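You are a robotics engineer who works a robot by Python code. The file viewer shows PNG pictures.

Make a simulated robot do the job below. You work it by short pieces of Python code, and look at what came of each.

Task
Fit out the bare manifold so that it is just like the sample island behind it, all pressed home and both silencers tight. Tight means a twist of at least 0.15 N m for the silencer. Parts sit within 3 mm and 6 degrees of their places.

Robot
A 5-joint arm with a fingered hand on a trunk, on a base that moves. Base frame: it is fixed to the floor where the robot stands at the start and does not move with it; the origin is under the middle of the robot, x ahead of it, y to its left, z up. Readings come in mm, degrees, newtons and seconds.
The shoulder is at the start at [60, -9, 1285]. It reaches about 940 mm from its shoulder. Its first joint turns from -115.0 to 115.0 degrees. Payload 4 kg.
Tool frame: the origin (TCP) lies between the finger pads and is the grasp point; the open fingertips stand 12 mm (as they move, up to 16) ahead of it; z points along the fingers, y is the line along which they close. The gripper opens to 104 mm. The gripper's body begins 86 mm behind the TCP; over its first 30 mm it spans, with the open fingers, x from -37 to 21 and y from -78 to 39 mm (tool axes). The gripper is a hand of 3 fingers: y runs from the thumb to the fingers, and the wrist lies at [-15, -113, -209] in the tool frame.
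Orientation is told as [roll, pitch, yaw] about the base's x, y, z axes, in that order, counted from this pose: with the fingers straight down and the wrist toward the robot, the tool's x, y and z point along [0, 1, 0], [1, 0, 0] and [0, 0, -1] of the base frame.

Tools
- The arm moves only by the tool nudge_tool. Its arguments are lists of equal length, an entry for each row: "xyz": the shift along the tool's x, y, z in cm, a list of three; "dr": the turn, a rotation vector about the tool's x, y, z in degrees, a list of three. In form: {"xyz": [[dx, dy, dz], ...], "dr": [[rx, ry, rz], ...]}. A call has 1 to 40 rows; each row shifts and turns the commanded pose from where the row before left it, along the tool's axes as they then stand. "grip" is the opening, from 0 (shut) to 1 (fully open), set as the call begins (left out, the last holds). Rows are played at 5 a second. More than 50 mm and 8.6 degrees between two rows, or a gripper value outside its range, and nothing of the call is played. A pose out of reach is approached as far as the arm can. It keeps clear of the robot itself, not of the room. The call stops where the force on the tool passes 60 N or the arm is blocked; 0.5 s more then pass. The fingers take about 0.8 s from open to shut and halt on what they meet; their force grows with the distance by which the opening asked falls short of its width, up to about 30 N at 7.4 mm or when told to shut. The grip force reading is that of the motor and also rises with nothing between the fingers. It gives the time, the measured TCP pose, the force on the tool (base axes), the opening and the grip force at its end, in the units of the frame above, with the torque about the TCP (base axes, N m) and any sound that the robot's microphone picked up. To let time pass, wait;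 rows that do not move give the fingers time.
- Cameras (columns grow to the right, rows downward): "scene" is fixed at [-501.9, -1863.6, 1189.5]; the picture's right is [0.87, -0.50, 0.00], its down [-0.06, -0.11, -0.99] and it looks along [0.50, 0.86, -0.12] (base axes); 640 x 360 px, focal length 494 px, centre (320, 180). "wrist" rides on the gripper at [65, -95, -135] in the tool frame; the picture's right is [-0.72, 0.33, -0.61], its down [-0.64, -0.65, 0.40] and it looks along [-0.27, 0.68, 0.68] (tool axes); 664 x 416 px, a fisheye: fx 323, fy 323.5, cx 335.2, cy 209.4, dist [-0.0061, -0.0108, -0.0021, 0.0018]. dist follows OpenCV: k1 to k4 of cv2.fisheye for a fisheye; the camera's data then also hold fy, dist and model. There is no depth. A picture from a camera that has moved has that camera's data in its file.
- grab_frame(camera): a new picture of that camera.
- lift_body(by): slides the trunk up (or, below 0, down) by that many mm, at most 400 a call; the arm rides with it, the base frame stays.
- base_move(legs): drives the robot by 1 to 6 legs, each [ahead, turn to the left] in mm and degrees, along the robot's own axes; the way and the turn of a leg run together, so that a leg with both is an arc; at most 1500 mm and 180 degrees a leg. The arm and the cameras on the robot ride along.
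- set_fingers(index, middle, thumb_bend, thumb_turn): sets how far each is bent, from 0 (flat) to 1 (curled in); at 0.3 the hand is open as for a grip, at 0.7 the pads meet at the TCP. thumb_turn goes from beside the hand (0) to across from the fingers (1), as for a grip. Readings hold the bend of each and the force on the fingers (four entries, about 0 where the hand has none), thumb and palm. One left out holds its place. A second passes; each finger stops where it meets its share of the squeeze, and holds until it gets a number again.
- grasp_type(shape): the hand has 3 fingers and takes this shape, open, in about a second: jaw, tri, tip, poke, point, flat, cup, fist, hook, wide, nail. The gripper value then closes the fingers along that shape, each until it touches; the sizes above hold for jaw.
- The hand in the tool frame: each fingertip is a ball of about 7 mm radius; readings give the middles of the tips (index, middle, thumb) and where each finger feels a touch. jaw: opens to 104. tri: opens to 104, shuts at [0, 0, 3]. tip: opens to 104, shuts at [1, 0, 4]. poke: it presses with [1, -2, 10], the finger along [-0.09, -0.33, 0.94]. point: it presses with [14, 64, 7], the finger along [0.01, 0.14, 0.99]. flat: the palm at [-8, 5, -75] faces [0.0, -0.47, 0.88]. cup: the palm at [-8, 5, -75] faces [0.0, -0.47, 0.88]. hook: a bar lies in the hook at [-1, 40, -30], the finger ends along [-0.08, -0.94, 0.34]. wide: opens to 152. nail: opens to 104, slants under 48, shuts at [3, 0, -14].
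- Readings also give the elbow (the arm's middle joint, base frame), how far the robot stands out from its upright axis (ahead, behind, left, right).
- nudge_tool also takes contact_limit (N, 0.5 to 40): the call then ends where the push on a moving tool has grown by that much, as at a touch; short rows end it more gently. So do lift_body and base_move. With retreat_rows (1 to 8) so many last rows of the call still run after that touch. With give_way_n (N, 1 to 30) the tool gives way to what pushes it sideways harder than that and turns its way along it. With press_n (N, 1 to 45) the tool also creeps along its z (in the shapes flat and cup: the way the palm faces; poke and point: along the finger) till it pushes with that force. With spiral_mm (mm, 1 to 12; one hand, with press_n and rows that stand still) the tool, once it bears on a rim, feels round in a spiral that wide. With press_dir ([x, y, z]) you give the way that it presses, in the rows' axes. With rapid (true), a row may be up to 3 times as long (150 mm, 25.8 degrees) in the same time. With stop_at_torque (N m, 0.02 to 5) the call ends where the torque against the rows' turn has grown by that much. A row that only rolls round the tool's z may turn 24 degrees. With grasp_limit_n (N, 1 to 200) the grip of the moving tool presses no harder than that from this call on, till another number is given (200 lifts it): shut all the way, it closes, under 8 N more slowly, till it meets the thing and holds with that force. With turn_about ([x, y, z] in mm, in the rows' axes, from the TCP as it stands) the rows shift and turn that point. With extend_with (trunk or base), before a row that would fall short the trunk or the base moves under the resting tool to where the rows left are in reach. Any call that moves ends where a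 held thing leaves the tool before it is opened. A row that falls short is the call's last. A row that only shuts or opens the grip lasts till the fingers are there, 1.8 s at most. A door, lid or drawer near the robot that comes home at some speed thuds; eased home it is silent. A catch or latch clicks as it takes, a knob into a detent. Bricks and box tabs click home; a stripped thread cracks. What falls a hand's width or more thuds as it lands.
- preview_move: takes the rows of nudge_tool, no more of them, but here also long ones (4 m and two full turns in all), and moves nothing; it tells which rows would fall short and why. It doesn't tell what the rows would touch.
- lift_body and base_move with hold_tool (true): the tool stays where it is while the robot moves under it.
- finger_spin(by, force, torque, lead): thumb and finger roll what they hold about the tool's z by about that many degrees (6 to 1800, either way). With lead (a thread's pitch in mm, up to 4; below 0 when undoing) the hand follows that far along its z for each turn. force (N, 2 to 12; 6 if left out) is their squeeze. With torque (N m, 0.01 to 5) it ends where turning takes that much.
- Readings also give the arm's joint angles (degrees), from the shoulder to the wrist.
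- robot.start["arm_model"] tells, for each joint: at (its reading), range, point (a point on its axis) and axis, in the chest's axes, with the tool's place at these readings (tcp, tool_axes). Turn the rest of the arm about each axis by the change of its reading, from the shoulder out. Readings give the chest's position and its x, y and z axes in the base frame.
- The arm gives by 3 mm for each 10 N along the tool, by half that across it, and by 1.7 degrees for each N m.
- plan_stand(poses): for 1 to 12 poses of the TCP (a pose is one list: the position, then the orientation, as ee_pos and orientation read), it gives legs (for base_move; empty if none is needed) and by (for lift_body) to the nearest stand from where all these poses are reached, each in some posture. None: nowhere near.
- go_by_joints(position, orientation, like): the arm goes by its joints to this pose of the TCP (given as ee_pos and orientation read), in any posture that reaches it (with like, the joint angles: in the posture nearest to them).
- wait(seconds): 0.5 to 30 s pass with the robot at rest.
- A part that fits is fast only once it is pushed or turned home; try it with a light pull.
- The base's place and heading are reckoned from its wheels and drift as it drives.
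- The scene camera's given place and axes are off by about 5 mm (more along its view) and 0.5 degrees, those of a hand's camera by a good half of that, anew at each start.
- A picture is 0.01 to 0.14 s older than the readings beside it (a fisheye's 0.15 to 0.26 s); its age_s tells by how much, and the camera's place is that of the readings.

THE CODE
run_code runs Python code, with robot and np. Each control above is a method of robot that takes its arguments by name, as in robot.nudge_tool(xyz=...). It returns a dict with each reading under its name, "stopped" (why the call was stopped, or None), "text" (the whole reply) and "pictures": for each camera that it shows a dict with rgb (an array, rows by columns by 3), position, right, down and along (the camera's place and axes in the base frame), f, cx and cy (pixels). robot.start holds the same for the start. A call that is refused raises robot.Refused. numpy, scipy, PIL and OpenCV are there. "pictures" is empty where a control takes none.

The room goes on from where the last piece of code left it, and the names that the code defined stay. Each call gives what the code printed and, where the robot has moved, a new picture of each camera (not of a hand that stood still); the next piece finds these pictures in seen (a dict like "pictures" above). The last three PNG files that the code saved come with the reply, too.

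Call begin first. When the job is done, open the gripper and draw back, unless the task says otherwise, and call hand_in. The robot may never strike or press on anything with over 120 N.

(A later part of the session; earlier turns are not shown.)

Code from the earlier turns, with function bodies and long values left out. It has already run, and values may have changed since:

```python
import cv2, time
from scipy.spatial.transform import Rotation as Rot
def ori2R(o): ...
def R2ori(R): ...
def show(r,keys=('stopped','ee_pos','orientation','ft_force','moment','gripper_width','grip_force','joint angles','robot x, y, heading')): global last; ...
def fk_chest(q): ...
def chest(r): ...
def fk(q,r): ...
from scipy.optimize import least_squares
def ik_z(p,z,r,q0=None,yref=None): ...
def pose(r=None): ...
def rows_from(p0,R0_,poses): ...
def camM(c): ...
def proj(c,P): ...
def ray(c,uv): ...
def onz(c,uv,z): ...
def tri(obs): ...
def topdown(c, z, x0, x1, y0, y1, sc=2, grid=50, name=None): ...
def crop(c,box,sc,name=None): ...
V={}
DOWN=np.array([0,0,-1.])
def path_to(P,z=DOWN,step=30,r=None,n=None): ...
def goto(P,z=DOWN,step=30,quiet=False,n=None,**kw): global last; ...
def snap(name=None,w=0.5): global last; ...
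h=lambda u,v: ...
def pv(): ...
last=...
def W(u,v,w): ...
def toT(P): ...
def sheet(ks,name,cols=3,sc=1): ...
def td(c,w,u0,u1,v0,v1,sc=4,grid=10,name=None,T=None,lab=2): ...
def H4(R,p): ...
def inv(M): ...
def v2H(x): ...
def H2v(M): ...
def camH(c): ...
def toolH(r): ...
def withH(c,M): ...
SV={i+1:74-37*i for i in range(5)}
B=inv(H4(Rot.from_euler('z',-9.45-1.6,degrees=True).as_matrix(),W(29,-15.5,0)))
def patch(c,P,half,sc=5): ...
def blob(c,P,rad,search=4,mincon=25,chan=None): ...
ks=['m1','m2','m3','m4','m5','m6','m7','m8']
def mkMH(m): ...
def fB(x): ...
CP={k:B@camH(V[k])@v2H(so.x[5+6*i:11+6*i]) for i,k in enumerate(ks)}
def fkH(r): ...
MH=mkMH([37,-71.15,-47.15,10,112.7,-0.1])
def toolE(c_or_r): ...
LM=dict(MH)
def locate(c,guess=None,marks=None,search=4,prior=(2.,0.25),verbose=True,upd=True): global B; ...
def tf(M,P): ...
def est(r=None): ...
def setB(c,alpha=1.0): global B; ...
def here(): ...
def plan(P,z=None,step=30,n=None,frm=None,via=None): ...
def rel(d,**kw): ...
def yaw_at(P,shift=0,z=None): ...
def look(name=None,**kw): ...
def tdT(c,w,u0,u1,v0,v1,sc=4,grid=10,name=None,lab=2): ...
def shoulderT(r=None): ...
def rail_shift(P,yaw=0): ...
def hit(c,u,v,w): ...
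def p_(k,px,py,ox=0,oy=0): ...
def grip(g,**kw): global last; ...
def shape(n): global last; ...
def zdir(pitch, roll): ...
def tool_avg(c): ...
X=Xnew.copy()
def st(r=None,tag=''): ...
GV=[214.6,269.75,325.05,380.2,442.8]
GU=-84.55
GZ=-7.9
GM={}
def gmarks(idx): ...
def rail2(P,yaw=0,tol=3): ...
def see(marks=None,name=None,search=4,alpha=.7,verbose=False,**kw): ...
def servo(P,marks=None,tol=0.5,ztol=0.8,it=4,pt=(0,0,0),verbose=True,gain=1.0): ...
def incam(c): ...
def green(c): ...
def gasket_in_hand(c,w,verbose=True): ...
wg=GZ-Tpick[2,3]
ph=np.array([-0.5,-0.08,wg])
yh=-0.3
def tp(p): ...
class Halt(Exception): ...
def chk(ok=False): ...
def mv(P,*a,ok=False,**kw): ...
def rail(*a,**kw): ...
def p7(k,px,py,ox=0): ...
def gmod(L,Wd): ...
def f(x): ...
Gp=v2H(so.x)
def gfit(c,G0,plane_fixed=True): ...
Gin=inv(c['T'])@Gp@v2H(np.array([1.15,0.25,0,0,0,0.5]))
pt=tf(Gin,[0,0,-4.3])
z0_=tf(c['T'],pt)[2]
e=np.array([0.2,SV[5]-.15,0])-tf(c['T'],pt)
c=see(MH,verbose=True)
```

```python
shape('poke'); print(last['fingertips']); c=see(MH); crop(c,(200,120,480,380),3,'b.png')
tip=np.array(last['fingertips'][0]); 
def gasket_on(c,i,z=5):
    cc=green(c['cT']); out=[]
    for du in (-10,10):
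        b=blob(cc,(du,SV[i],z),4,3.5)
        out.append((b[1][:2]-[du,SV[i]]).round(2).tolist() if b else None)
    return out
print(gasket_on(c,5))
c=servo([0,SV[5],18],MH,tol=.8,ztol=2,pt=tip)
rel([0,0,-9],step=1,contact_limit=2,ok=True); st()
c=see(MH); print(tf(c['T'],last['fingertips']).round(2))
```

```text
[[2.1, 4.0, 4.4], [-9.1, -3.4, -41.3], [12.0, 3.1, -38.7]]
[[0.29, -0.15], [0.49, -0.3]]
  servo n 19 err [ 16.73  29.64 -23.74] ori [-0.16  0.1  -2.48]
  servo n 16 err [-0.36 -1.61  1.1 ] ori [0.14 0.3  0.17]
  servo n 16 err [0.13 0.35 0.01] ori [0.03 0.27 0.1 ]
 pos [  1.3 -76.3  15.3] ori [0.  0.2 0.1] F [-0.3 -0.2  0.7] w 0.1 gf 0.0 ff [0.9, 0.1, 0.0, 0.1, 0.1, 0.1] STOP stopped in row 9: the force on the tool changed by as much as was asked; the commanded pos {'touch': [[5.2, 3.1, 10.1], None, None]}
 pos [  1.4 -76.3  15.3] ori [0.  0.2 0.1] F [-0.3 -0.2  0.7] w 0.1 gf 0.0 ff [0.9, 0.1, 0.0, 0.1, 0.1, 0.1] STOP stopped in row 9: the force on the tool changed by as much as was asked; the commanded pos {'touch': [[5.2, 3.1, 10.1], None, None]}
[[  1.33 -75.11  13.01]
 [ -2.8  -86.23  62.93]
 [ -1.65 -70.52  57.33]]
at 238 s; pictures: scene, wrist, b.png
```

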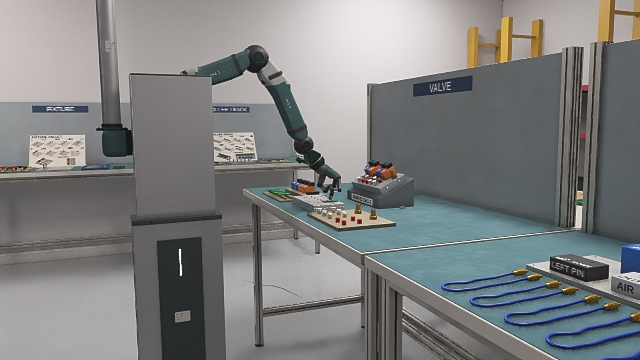

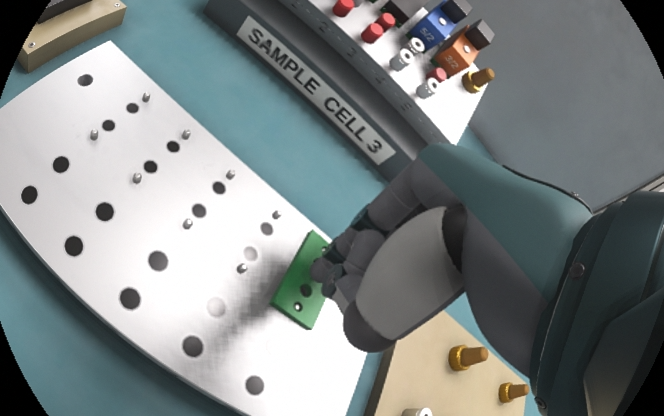

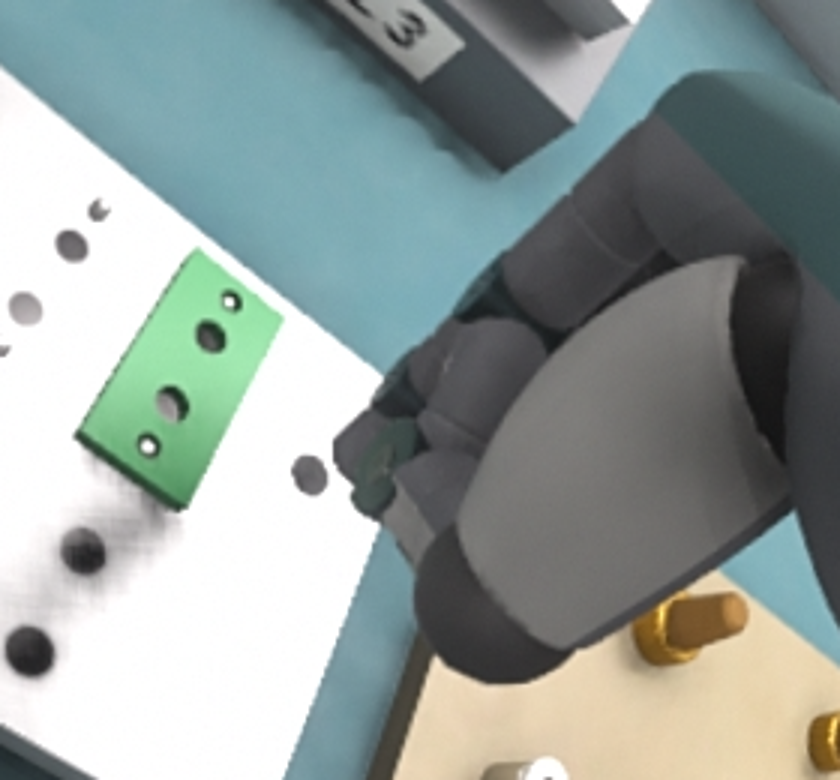

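```python
def press(n,rows=5,**kw):
    global last
    last=robot.nudge_tool(xyz=[[0,0,0]]*rows,dr=[[0,0,0]]*rows,press_n=n,press_dir=[0,0,1],**kw); return last
for n in (8,15):
    press(n,8); st(); c=see(MH,alpha=0); print(c['T'][:3,3].round(2),tf(c['T'],last['fingertips'][0]).round(2),last['fingertips'][0])
print(last['text'])
rel([0,0,30],step=5); mv([-15,-105,45]); c=see(MH,verbose=True); print(gasket_on(c,5))
sheet([tdT(c,5,-50,45,-115,-20,8),crop(c,(150,150,340,340),4)],'a.png',2)
```

```text
pos [  0.6 -76.9  15.8] ori [ 0.2  0.1 -0. ] F [ 0.2 -1.3  6.8] w 0.1 gf 0.1 ff [8.3, 0.1, 0.0, 0.0, 0.1, 0.0]  {'touch': [[5.4, 2.6, 10.9], None, None]}
[  1.88 -76.55  16.07] [  3.57 -73.74  12.48] [2.8, 1.7, 3.6]
 pos [  1.8 -76.5  15.6] ori [ 0.1 -0.2  0.1] F [-0.3 -1.2 14.5] w 0.1 gf 0.0 ff [13.1, 0.0, 0.0, 0.1, 0.1, 0.0]  {'touch': [[4.3, 4.4, 11.4], None, None]}
[  1.79 -76.4   15.46] [  1.79 -73.4   12.86] [3.0, 0.0, 2.6]
clock: 242.8
ee_pos: [497.7, -242.0, 907.1]
orientation: [0.1, -0.2, -10.2]
ft_force: [-2.2, 0.5, 15.8]
mean force: [-1.34, -0.19, 13.46]
moment: [0.06, -0.01, 0.0]
gripper_width: 0.1
grip_force: 0.0
shape: poke
bend: [0.71, 0.93, 1.0, 1.0]
finger forces: [14.8, 0.0, 0.0, 0.1, 0.1, 0.0]
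fingertips: [[3.0, 0.0, 2.6], [-9.4, -4.4, -46.6], [6.3, -3.2, -41.0]]
touch: [[4.8, 3.1, 11.3], -, -]
joint angles: [91.7, 59.7, 0.0, 96.5, 0.0, -13.4, 0.1]
elbow: [209.6, -206.5, 1423.9]
trunk travel left (down, up): [-798.0, 192.0]
robot x, y, heading: [-104.6, -211.6, 81.5]
stands out: [286.0, 286.0, 326.0, 644.0]
chest position: [-108.0, -210.4, 1285.2]
chest axes: [[0.1467, 0.9892, 0.0002], [-0.9892, 0.1467, -0.0012], [-0.0012, 0.0, 1.0]]
loc n 19 rms 0.23 pos [ -13.55 -104.99   46.65] ori [-0.17  0.19 -2.47] corr [ 0.56  0.79  0.12  0.13 -0.02 -0.06]
[[0.47, -0.51], [0.7, -0.6]]
at 246 s; pictures: scene, wrist, a.png
```

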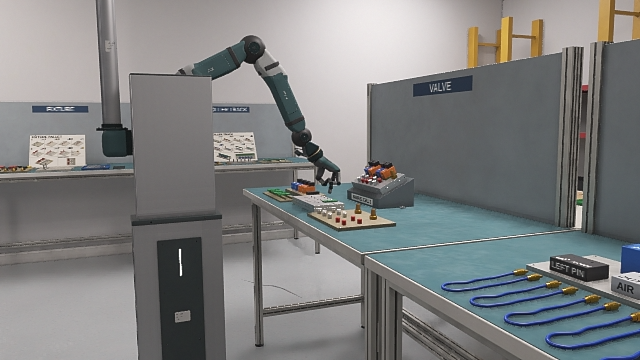

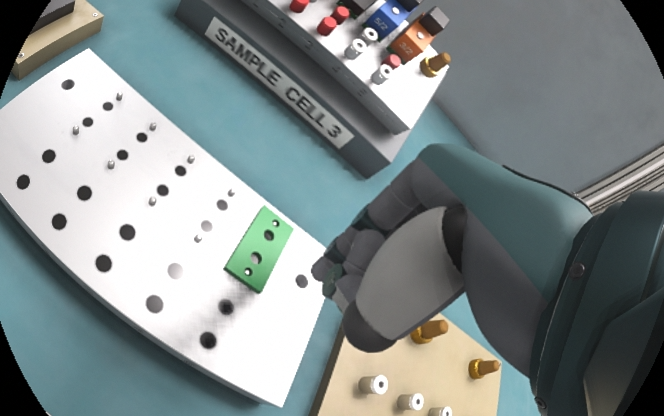

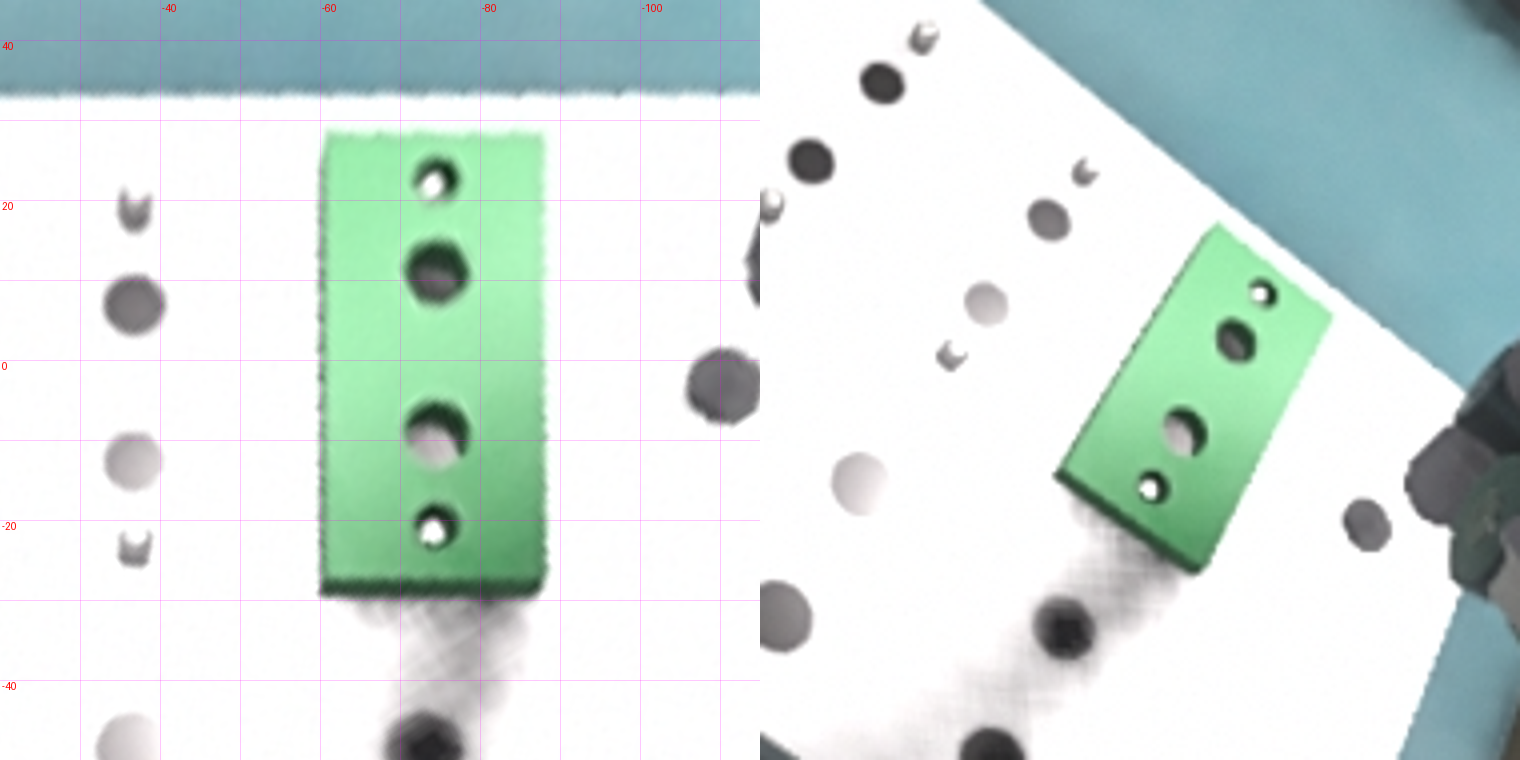

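```python
def seat_marks(i):
    for n_,du in (('a',-10),('b',10)): LM[f'{n_}{i}']=(du+.3,SV[i],5.2,4)
def drop_marks(i):
    for n_ in 'ab': LM.pop(f'{n_}{i}',None)
drop_marks(5)
gleft=[1,2,3,4]
def pick_gasket(j):
    global wg,ph,yh,cref
    rel([0,0,45-here()[2,3]]) if here()[2,3]<40 else None
    if last['shape']!='tri': shape('tri')
    grip(0.67)
    p=here()[:3,3]; S,_=shoulderT(); mv([GU,S[1]+15,48])
    rail2([GU,GV[j],0]); mv([GU,GV[j],35])
    gm={**gmarks(gleft),**LM}
    c=see(gm,search=9,alpha=1,verbose=True)
    if abs(rail_shift([GU,GV[j],0]))>5: rail([GU,GV[j],0]); mv([GU,GV[j],35]); c=see(gm,search=9,alpha=1,verbose=True)
    gm=gmarks(gleft) if len(gleft)>1 else {k:v for k,v in GM.items() if int(k[1])==j}
    mv([GU,GV[j]+.2,12]); c=servo([GU,GV[j]+.2,12],gm,tol=1,ztol=2,verbose=False)
    rel([0,0,-5.3-c['T'][2,3]],step=4,contact_limit=4)
    c=servo([GU+.4,GV[j]+.2,-5.8],gm,tol=.8,ztol=.4,verbose=False,gain=.8); print('at pick',c['T'][:3,3].round(2),R2ori(c['T'][:3,:3]).round(2))
    wg=GZ-c['T'][2,3]
    grip(0.46,grasp_limit_n=6); st(); chk()
    cref=look(); ph,yh=gasket_in_hand(cref,wg); gleft.remove(j)
    y0=-R2ori(c['T'][:3,:3])[2]; yh=(yh+y0)/2
    rel([0,0,34],step=6); st()
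    c=look(); gasket_in_hand(c,wg)
    return c
c=pick_gasket(1)
sheet([crop(cref,(250,190,400,350),5),crop(c,(250,190,400,350),5)],'a.png',2)
```

```text
loc n 25 rms 0.15 pos [-82.2  267.9   34.61] ori [-0.19 -0.09 -0.2 ] corr [ 1.47 -1.96 -0.44 -0.09  0.02 -0.04]
at pick [-83.64 269.21  -5.97] [-0.08  0.18 -0.18]
 pos [-83.4 269.2  -6. ] ori [ 0.  -0.1 -0.2] F [-0.1 -0.   0. ] w 51.8 gf 6.5 ff [2.3, 2.6, 0.0, 0.0, 4.9, 0.1]  {'touch': [[9.1, 27.9, 4.3], [-8.9, 27.3, 4.6], [-0.5, -28.3, 3.1]]}
in hand [[-10.0, -9.0, 0.27], [10.0, 11.4, 0.36], [21.5, 23.2, 0.42]] centre 1.21 0.32 yaw 0.26 scale 1.022
 pos [-85.2 269.4  28.1] ori [ 0.  -0.1 -0.2] F [-0.2  0.7  0.8] w 51.3 gf 5.7 ff [2.3, 3.1, 0.0, 0.0, 5.4, 0.1]  {'touch': [[9.3, 28.2, 3.5], [-9.3, 27.8, 4.4], [0.2, -27.6, 2.8]]}
in hand [[-10.0, -9.43, 0.9], [10.0, 10.84, 0.53], [21.5, 22.77, 0.42]] centre 0.74 0.73 yaw -0.87 scale 1.021
at 263 s; pictures: scene, wrist, a.png
```

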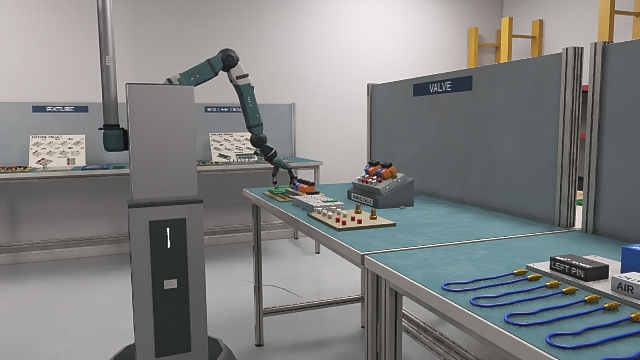

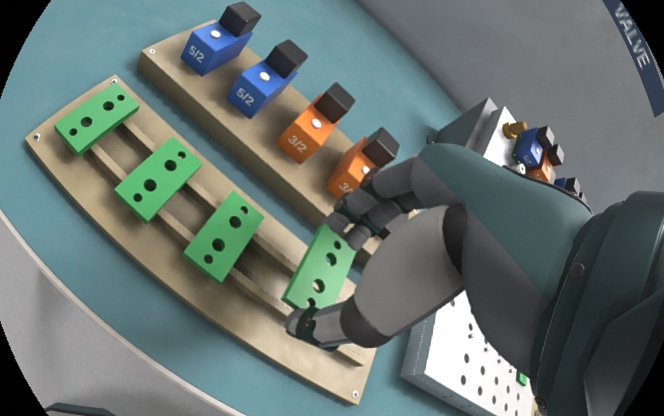

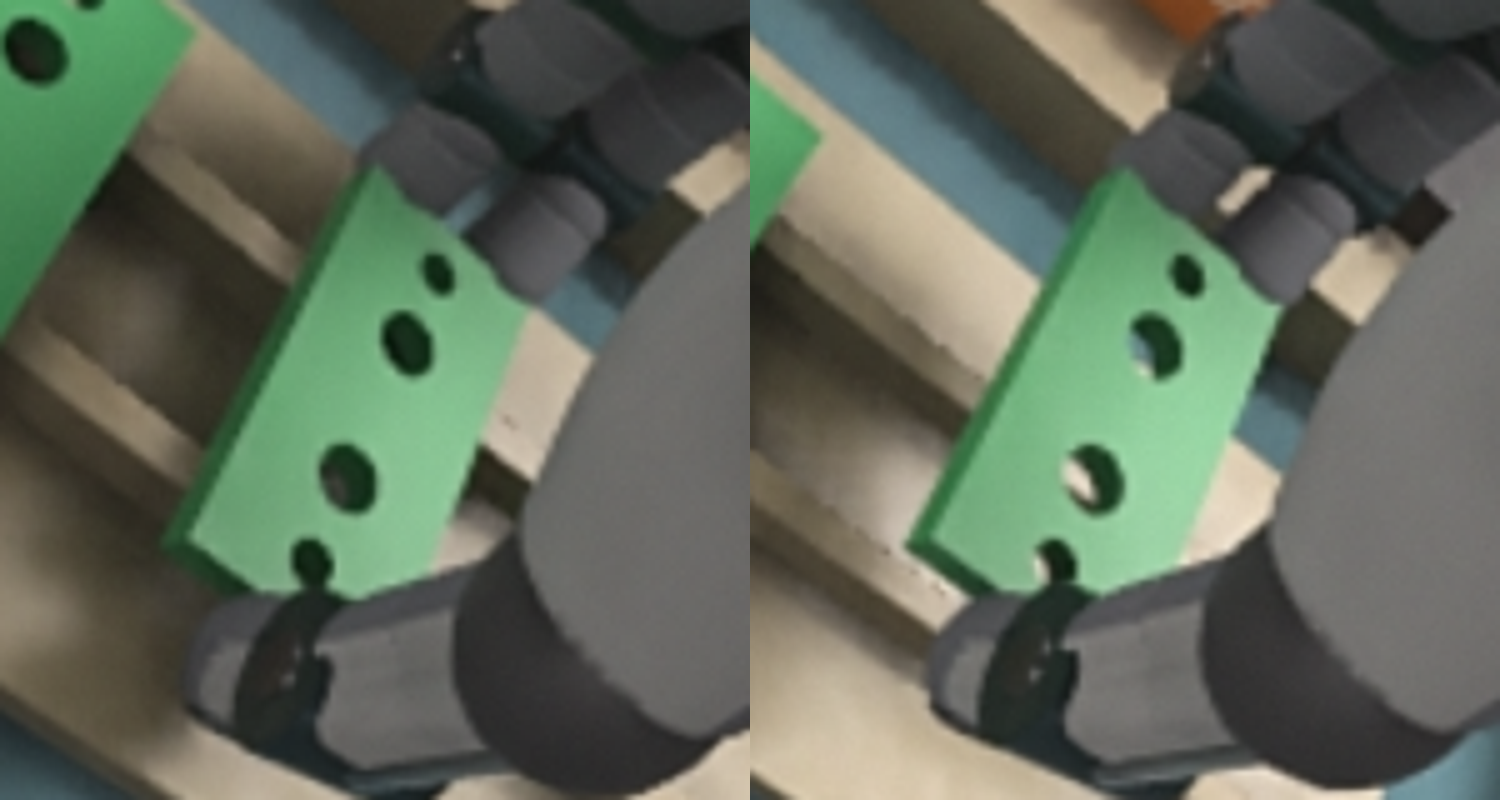

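```python
def held_check(w0,tol=2.5):
    if abs(last['gripper_width']-w0)>tol or last['grip_force']<1.5: raise Halt(f"grip changed {last['gripper_width']} {last['grip_force']}")
def carry_gasket(i):
    global ph,c
    w0=last['gripper_width']
    rail([0,SV[i],20],-yh); held_check(w0)
    p=here()[:3,3]; mv([0,SV[i],28],step=15); c=see(LM,search=10,alpha=1,verbose=True)
    sh=rail_shift([0,SV[i],20],-yh); print('shift',round(sh,1))
    if abs(sh)>6:
        rail([0,SV[i],20],-yh); held_check(w0); mv([0,SV[i],28]); c=see(LM,search=6,alpha=1,verbose=True)
    p2,_=gasket_in_hand(c,wg); 
    ph=np.array([p2[0],p2[1]-.15,wg])
    mv([0,SV[i],15-wg]); 
    c=servo([0,SV[i],13.2],LM,tol=.45,ztol=.9,pt=tp(ph),it=5,gain=.8); held_check(w0); st()
def set_gasket(i):
    global c
    rel([0,0,-2],step=1,contact_limit=1.5,ok=True)
    c=see(LM); e=np.array([-.2,SV[i],0])-tf(c['T'],tp(ph)); print('e',e.round(2))
    if last['stopped'] is None:
        rel([e[0]*.7,e[1]*.7,11.8-c['T'][2,3]],step=1,contact_limit=1.5,ok=True)
    c=see(LM); print('TCP',c['T'][:3,3].round(2),'gasket',tf(c['T'],tp(ph)).round(2),R2ori(c['T'][:3,:3]).round(2)); gasket_in_hand(c,wg); st()
carry_gasket(4); set_gasket(4)
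crop(c,(220,190,400,350),6,'a.png')
```

```text
loc n 12 rms 0.17 pos [  0.42 -36.43  28.43] ori [-0.01 -0.04 -0.41] corr [ 1.88  1.52  1.39  0.09  0.06 -0.03]
shift -5.9
in hand [[-10.0, -9.51, 0.46], [10.0, 10.63, 0.61], [21.5, 22.83, 0.47]] centre 0.64 0.5 yaw 0.07 scale 1.024
  servo n 14 err [-1.36 -0.95 -2.48] ori [-0.02 -0.05 -0.38]
  servo n 14 err [-0.08 -0.38  0.57] ori [-0.08 -0.1  -0.4 ]
 pos [ -0.5 -36.8  14.7] ori [-0.2 -0.1 -0.5] F [-0.2 -0.1 -0.1] w 51.3 gf 5.6 ff [2.1, 3.2, 0.0, 0.1, 5.3, 0.1]  {'touch': [[8.3, 28.1, 3.7], [-9.6, 28.2, 3.3], [-0.4, -27.2, 3.1]]}
e [ -0.55  -0.42 -10.27]
TCP [ -0.57 -37.87  12.04] gasket [  0.07 -37.52  10.12] [-0.14 -0.11 -0.44]
in hand [[-10.0, -9.63, 0.78], [10.0, 10.76, 0.64], [21.5, 22.67, 0.61]] centre 0.59 0.71 yaw -0.31 scale 1.025
 pos [ -0.4 -37.9  12. ] ori [-0.3 -0.1 -0.4] F [ 0.5 -0.1 -0. ] w 51.3 gf 5.8 ff [2.2, 3.2, 0.0, 0.0, 5.3, 0.1]  {'touch': [[8.5, 27.9, 3.7], [-9.2, 27.7, 4.1], [0.1, -27.5, 2.9]]}
at 272 s; pictures: scene, wrist, a.png
```

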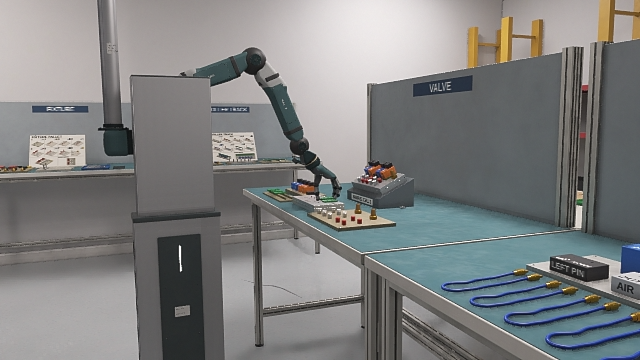

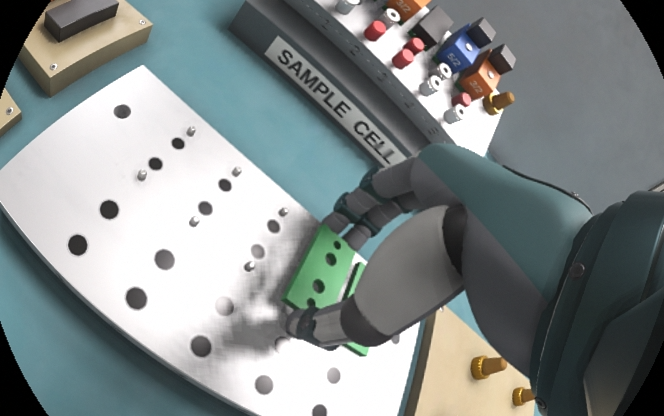

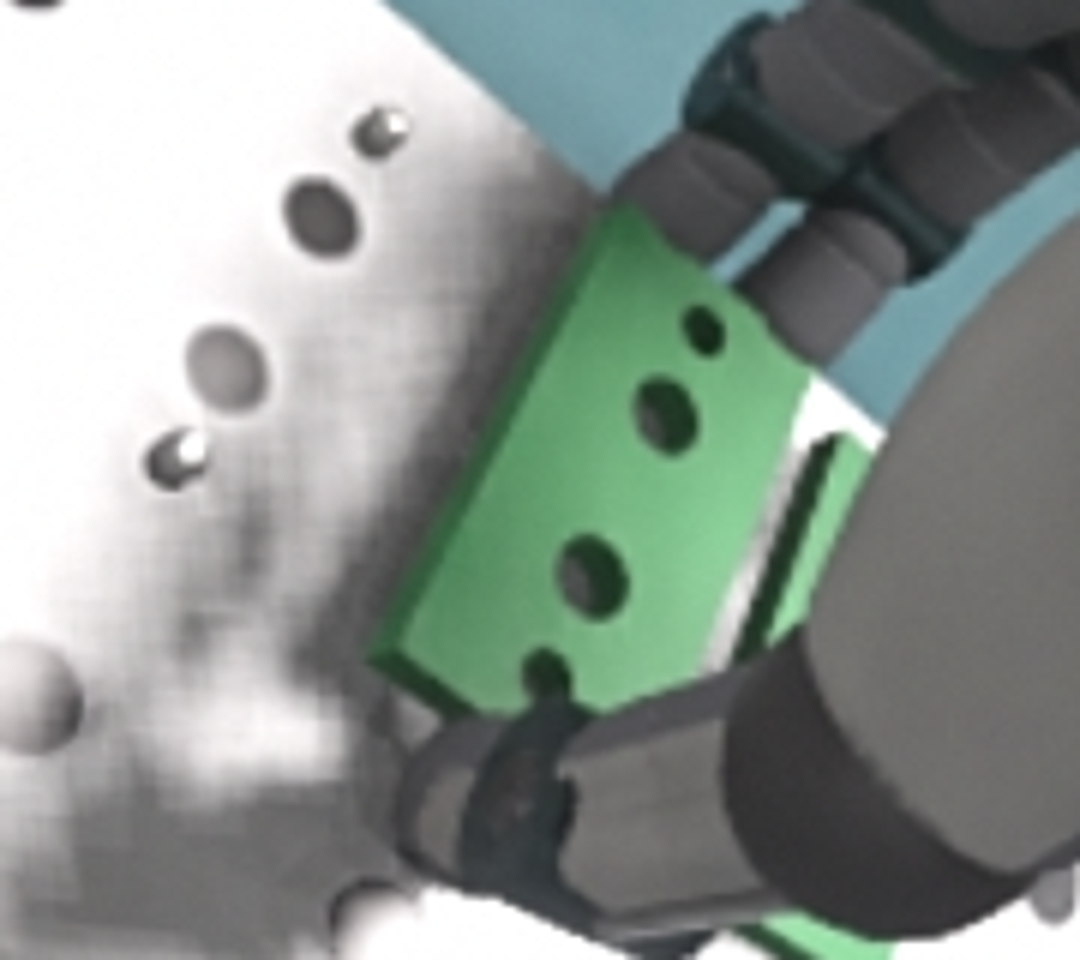

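```python
def release_gasket(i):
    global c
    grip(0.58); rel([0,0,28],step=6); drop_marks(i)
    mv([-15,SV[i]-25,45]); c=see(LM,verbose=True); print(gasket_on(c,i))
    sheet([tdT(c,5,-50,45,-100,100,6)],'a.png',1)
release_gasket(4)
```

```text
loc n 15 rms 0.19 pos [-14.34 -62.42  44.09] ori [-0.04  0.02 -2.89] corr [-0.11  0.41  1.21 -0.04  0.12  0.05]
[[0.17, 0.23], [-0.06, -0.14]]
at 275 s; pictures: scene, wrist, a.png
```

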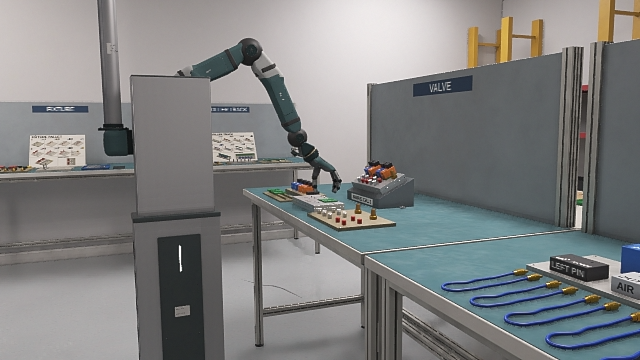

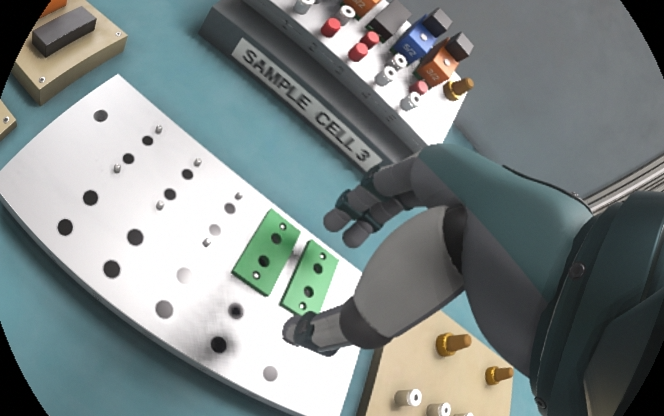

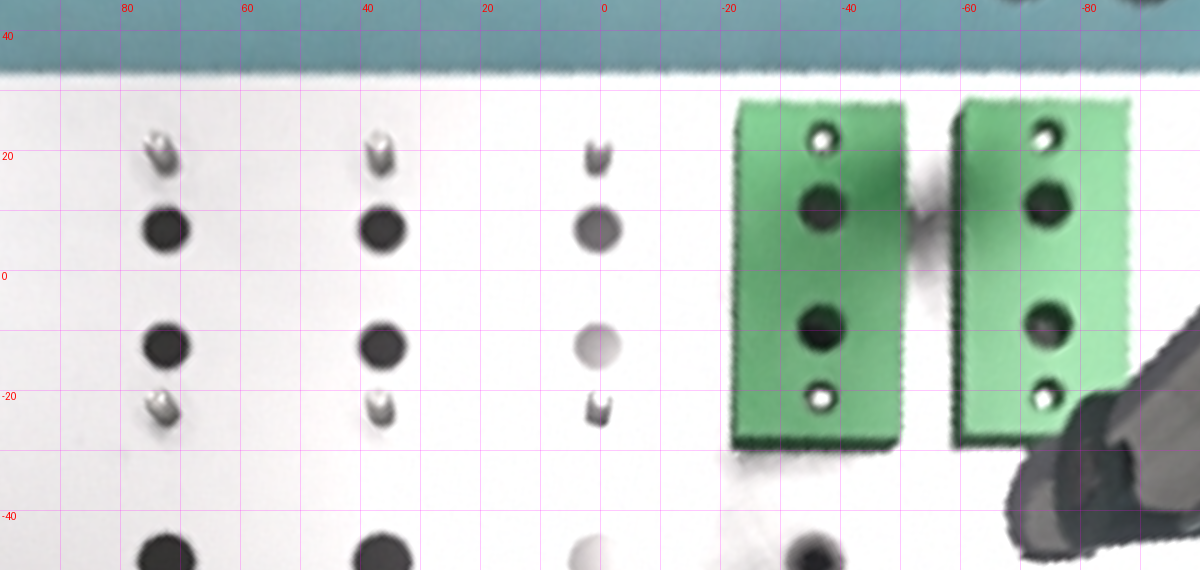

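```python
c=pick_gasket(2); carry_gasket(3); set_gasket(3)
g=tf(c['T'],tp(ph))
if abs(g[0])<0.9 and abs(g[1]-SV[3])<0.8 and c['T'][2,3]<12.6: release_gasket(3)
else: crop(c,(220,190,400,350),6,'a.png')
```

```text
loc n 18 rms 0.23 pos [-84.13 318.06  32.98] ori [-0.15 -0.31 -0.55] corr [ 1.04 -4.8  -0.17 -0.15 -0.01 -0.15]
at pick [-84.3  325.    -5.91] [0.14 0.12 0.  ]
 pos [-84.4 325.   -5.8] ori [ 0.1 -0.3  0. ] F [-0.   0.2 -0. ] w 51.7 gf 5.7 ff [2.5, 2.7, 0.0, 0.0, 5.1, 0.1]  {'touch': [[8.4, 26.9, 4.1], [-8.6, 26.7, 4.1], [0.9, -28.7, 3.0]]}
in hand [[-10.0, -11.0, -0.31], [10.0, 9.44, -0.52], [21.5, 21.48, -0.66]] centre -0.74 -0.42 yaw -0.61 scale 1.03
 pos [-84.3 325.7  28.1] ori [ 0.1 -0.3  0. ] F [ 0.5 -0.4 -0.1] w 51.3 gf 6.2 ff [2.5, 2.9, 0.0, 0.0, 5.4, 0.1]  {'touch': [[9.0, 26.0, 4.2], [-7.9, 25.8, 4.8], [0.6, -30.7, 2.9]]}
in hand [[-10.0, -10.91, 0.25], [10.0, 9.29, 0.03], [21.5, 21.47, -0.26]] centre -0.74 0.12 yaw -0.87 scale 1.026
loc n 9 rms 0.23 pos [-2.19  2.83 31.22] ori [-0.1  -0.43  1.02] corr [-2.6   1.91  1.8  -0.3  -0.03 -0.2 ]
shift 5.7
in hand [[-10.0, -11.16, 0.37], [10.0, 9.06, 0.31], [21.5, 21.39, -0.09]] centre -0.96 0.29 yaw -0.74 scale 1.031
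  servo n 10 err [-0.21 -0.63 -1.19] ori [-0.01 -0.25  0.57]
  servo n 10 err [ 0.21  0.53 -0.33] ori [-0.06 -0.25  0.53]
  servo n 10 err [ 0.21  0.53 -0.31] ori [-0.06 -0.25  0.54]
  servo n 11 err [ 0.71 -0.75  1.03] ori [ 0.03 -0.44  0.58]
  servo n 11 err [-0.18  0.48  0.38] ori [-0.02 -0.42  0.54]
  servo n 10 err [-0.23  0.48 -0.54] ori [-0.05 -0.26  0.54]
 pos [ 1.4 -0.7 15.7] ori [ 0.1 -0.2  0.5] F [ 0.2 -0.1 -0.4] w 50.8 gf 6.5 ff [2.7, 2.8, 0.1, 0.2, 5.4, 0.0]  {'touch': [[8.7, 26.2, 3.7], [-7.9, 26.0, 3.7], [0.1, -30.3, 3.6]]}
e [ -0.7    0.45 -12.12]
TCP [-0.13  0.2  11.65] gasket [-1.08  0.33  9.65] [-0.   -0.43  0.56]
in hand [[-10.0, -10.79, 0.27], [10.0, 9.59, -0.14], [21.5, 21.71, -0.35]] centre -0.55 0.07 yaw -1.1 scale 1.031
 pos [-0.5  0.3 11.6] ori [ 0.2 -0.2  0.6] F [ 0.3  0.1 -0.1] w 51.1 gf 6.2 ff [2.8, 3.5, 0.0, 0.1, 6.3, 0.1]  {'touch': [[8.7, 26.4, 3.7], [-8.8, 26.2, 3.6], [1.1, -30.2, 2.4]]}
at 302 s; pictures: scene, wrist, a.png
```

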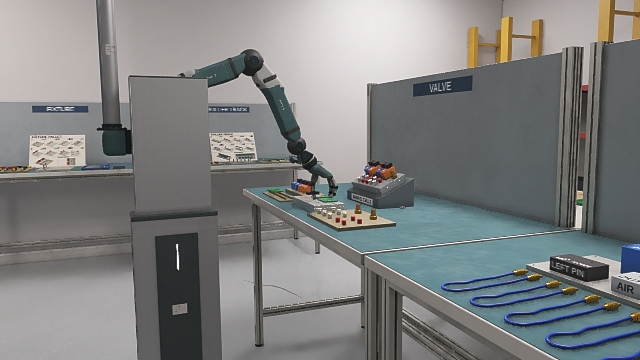

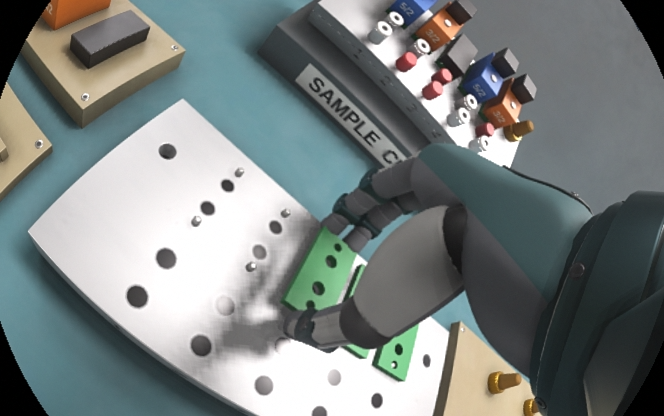

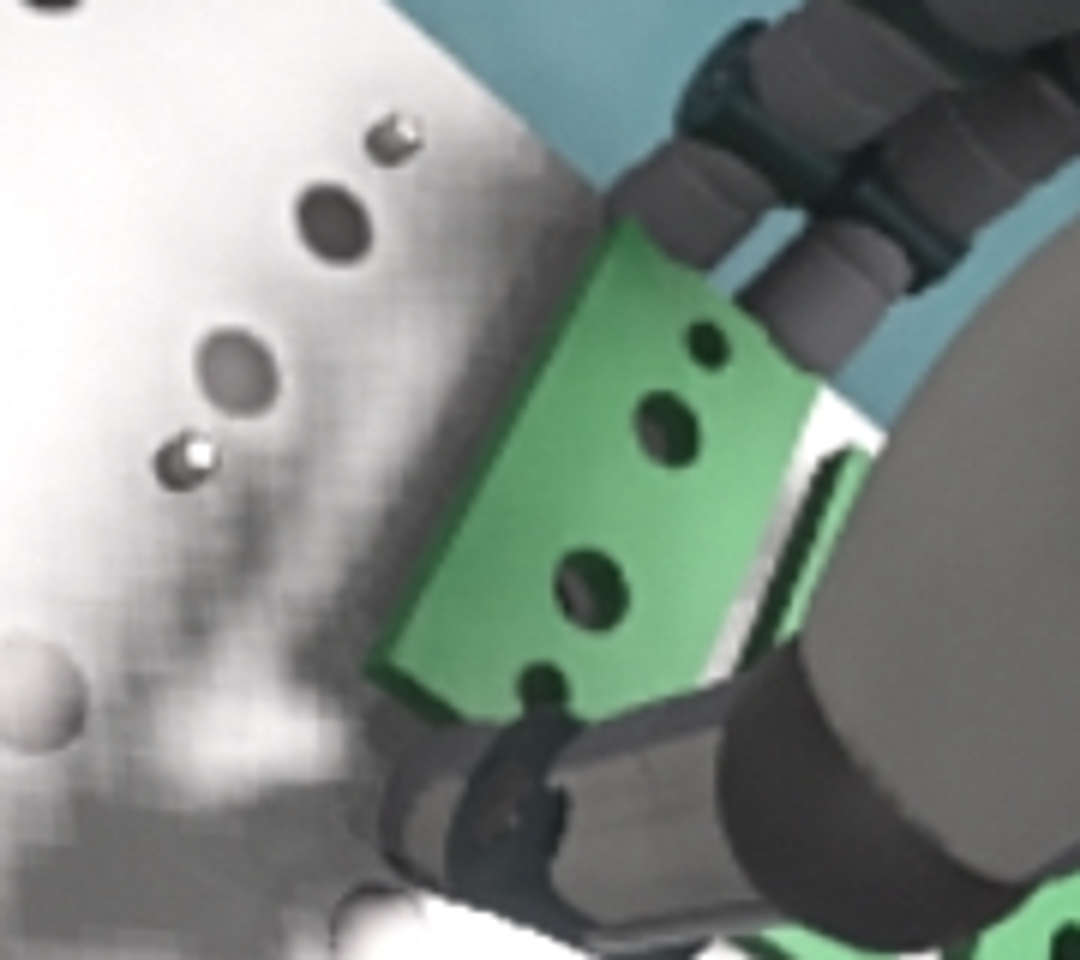

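```python
release_gasket(3)
```

```text
loc n 13 rms 0.25 pos [-17.1  -25.04  44.54] ori [ 0.21 -0.17 -1.73] corr [ 1.13  0.86 -0.8   0.11  0.03  0.08]
[[-0.17, -0.41], [-0.47, -0.41]]
at 306 s; pictures: scene, wrist, a.png
```

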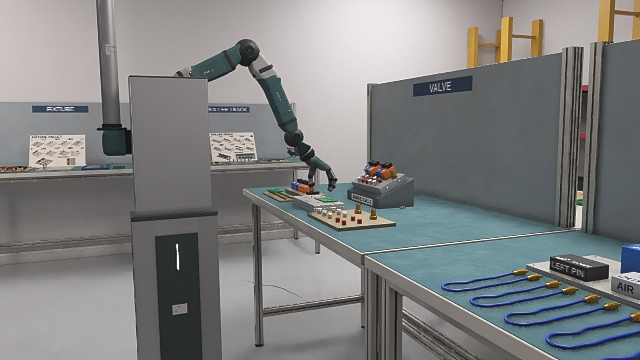

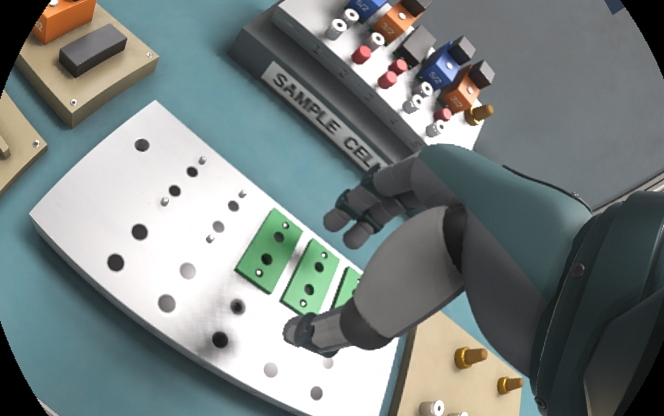

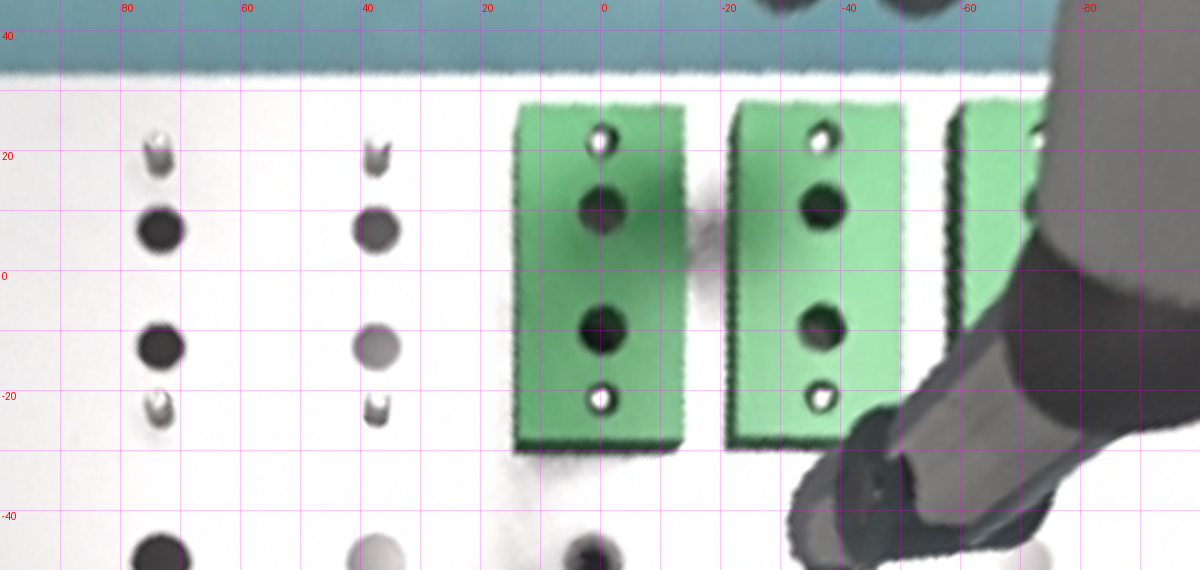

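```python
# edge: axis (0: u=const, 1: v=const), value, z, range along, outward sign
ED={'mB':[0,36.6,0,(-130,130),1],'mF':[0,-87.4,0,(-130,130),-1],'mL':[1,134,0,(-84,33),1],'mR':[1,-134,0,(-84,33),-1],
'gB':[0,-41.5,-22.5,(182,470),1],'gF':[0,-128,-22.5,(182,470),-1],'gR':[1,176.5,-22.5,(-124,-46),-1],'gL':[1,474,-22.5,(-124,-46),1],
'vB':[0,85,-15,(182,470),1],'vF':[0,-13,-15,(182,470),-1],'vR':[1,176.5,-15,(-8,80),-1],'vL':[1,474,-15,(-8,80),1],
'tL':[1,-175,-22,(-125,80),1],'tF':[0,-129,-22,(-465,-180),-1],'tB':[0,88,-22,(-465,-180),1],'tR':[1,-470,-22,(-125,80),-1]}
def edge_obs(c,e,search=3,stepmm=7):
    ax,val,z,(a,b),sg=e; ts=np.arange(a,b,stepmm); ds=np.arange(-search-2,search+2.01,0.2)
    P=np.zeros((len(ts),3,len(ds),3)); P[...,ax]=val+sg*ds; P[...,1-ax]=ts[:,None,None]+np.array([-1.5,0,1.5])[None,:,None]; P[...,2]=z
    uv=proj(c,P).astype(np.float32).reshape(len(ts)*3,len(ds),2)
    pr=cv2.remap(c['rgb'].astype(np.float32),uv[...,0],uv[...,1],cv2.INTER_CUBIC).reshape(len(ts),3,len(ds),3).mean(1)
    uv=uv.reshape(len(ts),3,len(ds),2); out=[]
    for i,t in enumerate(ts):
        w=uv[i]
        if w[...,0].min()<2 or w[...,0].max()>661 or w[...,1].min()<2 or w[...,1].max()>413 or np.hypot(w[...,0]-335,w[...,1]-209).max()>335: continue
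        ppm=np.linalg.norm(w[1,-1]-w[1,0])/(ds[-1]-ds[0]); tg=w[2,len(ds)//2]-w[0,len(ds)//2]; tg/=np.linalg.norm(tg); nn=(w[1,-1]-w[1,0])/(ds[-1]-ds[0]); ppm=abs(tg[0]*nn[1]-tg[1]*nn[0])
        if ppm<0.55: continue
        lum=pr[i]@np.array([.45,.45,.1]); g=-np.gradient(cv2.GaussianBlur(lum[None].astype(np.float32),(0,0),1.5)[0])
        k=np.argmax(g[9:-9])+9
        if k<=9 or k>=len(ds)-10: continue
        h=min(9,int(1.8/ppm/0.2)+1); ins,outs=lum[k-h],lum[k+h]
        if ins<105 or ins-outs<30: continue
        ci=pr[i,k-h]
        if ci[0]<ci[1]-12 or ci[0]>ci[1]+40: continue
        seg=g[k-h:k+h+1]; wv=np.clip(seg-0.3*seg.max(),0,None); d=(wv*ds[k-h:k+h+1]).sum()/wv.sum()
        q=np.zeros(3); q[ax]=val+sg*d; q[1-ax]=t; q[2]=z
        out.append((proj(c,q),ppm,d))
    return out
good=[c_ for k,c_ in V.items() if len(c_.get('obs',{}))>=11 and 'cT' in c_]
for k in ks: V[k]['cT']=withH(V[k],CP[k]); 
good=[c_ for k,c_ in V.items() if len(c_.get('obs',{}))>=11 and 'cT' in c_]; print(len(good))
def fit_edge(n_,views,search=6,fixz=None):
    e=ED[n_]
    for it in range(2):
        ob=[(c_['cT'],edge_obs(c_['cT'],e,search if it==0 else 2.5)) for c_ in views]; ob=[(a,b) for a,b in ob if len(b)>=3]
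        if not ob: print(n_,'none'); return
        f=lambda x:np.concatenate([(onz(a,np.array([o[0] for o in b]),x[1])[:,e[0]]-x[0])*np.array([o[1] for o in b]) for a,b in ob]+[[(x[1]-(e[2] if fixz is None else fixz))*(0.3 if fixz is None else 100)]])
        so=least_squares(f,[e[1],e[2]],loss='cauchy',f_scale=.4); e[1],e[2]=so.x
    print(n_,so.x.round(2),'views',len(ob),'n',len(so.fun),'med',np.median(np.abs(so.fun)).round(2))
for n_ in ED: fit_edge(n_,good,fixz=0 if n_[0]=='m' else None)
```

```text
25
mB [36.83 -0.  ] views 24 n 789 med 0.15
mF [-87.01  -0.83] views 24 n 758 med 0.12
mL [134.79  -0.  ] views 22 n 334 med 0.09
mR [-135.11   -0.  ] views 19 n 218 med 0.15
gB [-39.97 -23.43] views 15 n 258 med 0.11
gF [-129.92  -22.75] views 9 n 126 med 0.07
gR [175.13 -22.97] views 16 n 152 med 0.11
gL [474.81 -23.71] views 2 n 10 med 0.09
vB [ 84.78 -10.18] views 17 n 190 med 0.1
vF [-14.71 -10.97] views 17 n 268 med 0.13
vR [175.06 -10.49] views 21 n 243 med 0.09
vL [477.38 -13.89] views 2 n 16 med 0.07
tL [-174.95  -18.51] views 21 n 254 med 0.17
tF [-130.21  -19.27] views 9 n 181 med 0.09
tB none
tR [-469.43  -21.99] views 1 n 7 med 0.12
at 306 s; pictures: none, as the robot has not moved
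```

```python
ED['gL'][1:3]=[474.4,-23.1]; ED['vL'][1:3]=[474.6,-10.5]
EU=[k for k in ED if k not in('tB','tR')]
def locate(c,guess=None,marks=None,search=4,prior=(2.,0.25),verbose=True,edges=True):
    marks=LM if marks is None else marks
    T0=B@est(c['r']) if guess is None else guess
    T=T0
    def mk(x): M=T0.copy(); M[:3,:3]=Rot.from_rotvec(np.radians(x[3:])).as_matrix()@T0[:3,:3]; M[:3,3]+=x[:3]; return M
    x=np.zeros(6)
    for it in range(3 if search>5 else 2):
        cc=withH(c,T@X); o={}; sr=search if it==0 else (2.5 if it==1 else 2)
        for n_,m in marks.items():
            b=blob(cc,m[:3],m[3],max(sr,2.5))
            if b: o[n_]=b[0]
        eo=[]
        if edges:
            for n_ in EU:
                ob=edge_obs(cc,ED[n_],sr)
                if len(ob)>=3: eo.append((ED[n_],np.array([a[0] for a in ob]),np.array([a[1] for a in ob]),1/np.sqrt(max(1,len(ob)/3))))
        if len(o)+len(eo)<2: print('few marks',list(o)); return None
        P=np.array([marks[n_][:3] for n_ in o]).reshape(-1,3); uv=np.array(list(o.values())).reshape(-1,2)
        rays=[ray(cc,e[1])@camM(cc).T for e in eo]
        def f(x,fs=1.):
            M=mk(x)@X; out=[(proj(withH(c,M),P)-uv).ravel()/0.2]
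            out[0]=np.sign(out[0])*np.sqrt(np.log1p((out[0]/(2*fs))**2))*2*fs
            for (e,_,ppm,w),rc in zip(eo,rays):
                d=rc@M[:3,:3].T; q=M[e[0],3]+d[:,e[0]]*(e[2]-M[2,3])/d[:,2]; r_=(q-e[1])*ppm/0.2
                out.append(w*np.sign(r_)*np.sqrt(np.log1p((r_/(2*fs))**2))*2*fs)
            return np.concatenate(out+[[x[0]/10,x[1]/10,x[2]/prior[0],x[3]/prior[1],x[4]/prior[1],x[5]/1.5]])
        if it==0: x=least_squares(lambda x:f(x,6),x).x
        so=least_squares(f,x); x=so.x; T=mk(x)
    sd=np.sqrt(np.diag(np.linalg.inv(so.jac.T@so.jac)))
    c['T']=T; c['cT']=withH(c,T@X); c['obs']=o; c['sd']=sd; c['ne']=len(eo)
    if verbose: print('loc n',len(o),'edges',len(eo),'med',(np.median(np.abs(so.fun[:-6]))*.2).round(2),'pos',T[:3,3].round(2),'ori',R2ori(T[:3,:3]).round(2),'corr',x.round(2),'sd',sd[:3].round(2))
    return T
for k in ['f1','f2','p0','k0','h0']:
    c_=dict(V[k]); T1=camH(c_['cT'])@inv(X); G=T1.copy(); G[:3,3]+=[2,-2,0.5]
    T2=locate(c_,guess=G,marks={},verbose=False); print(k,(T2[:3,3]-T1[:3,3]).round(2),c_['sd'][:3].round(2),c_['ne'])
c=see(LM,verbose=True)
```

```text
f1 [-0.11  0.09  0.29] [0.14 0.2  0.13] 7
f2 [-0.1   0.12  0.05] [0.13 0.19 0.19] 7
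p0 [-0.13 -0.21  0.11] [0.13 0.3  0.31] 9
k0 [-0.31  0.25  0.1 ] [0.19 0.27 0.19] 8
h0 [-0.02  0.52  0.38] [0.15 0.22 0.32] 9
loc n 12 edges 10 med 0.05 pos [-17.2  -24.93  44.82] ori [ 0.11 -0.16 -1.76] corr [0.31 0.26 0.1  0.02 0.04 0.  ] sd [0.07 0.05 0.07]
at 306 s; pictures: scene, wrist
```

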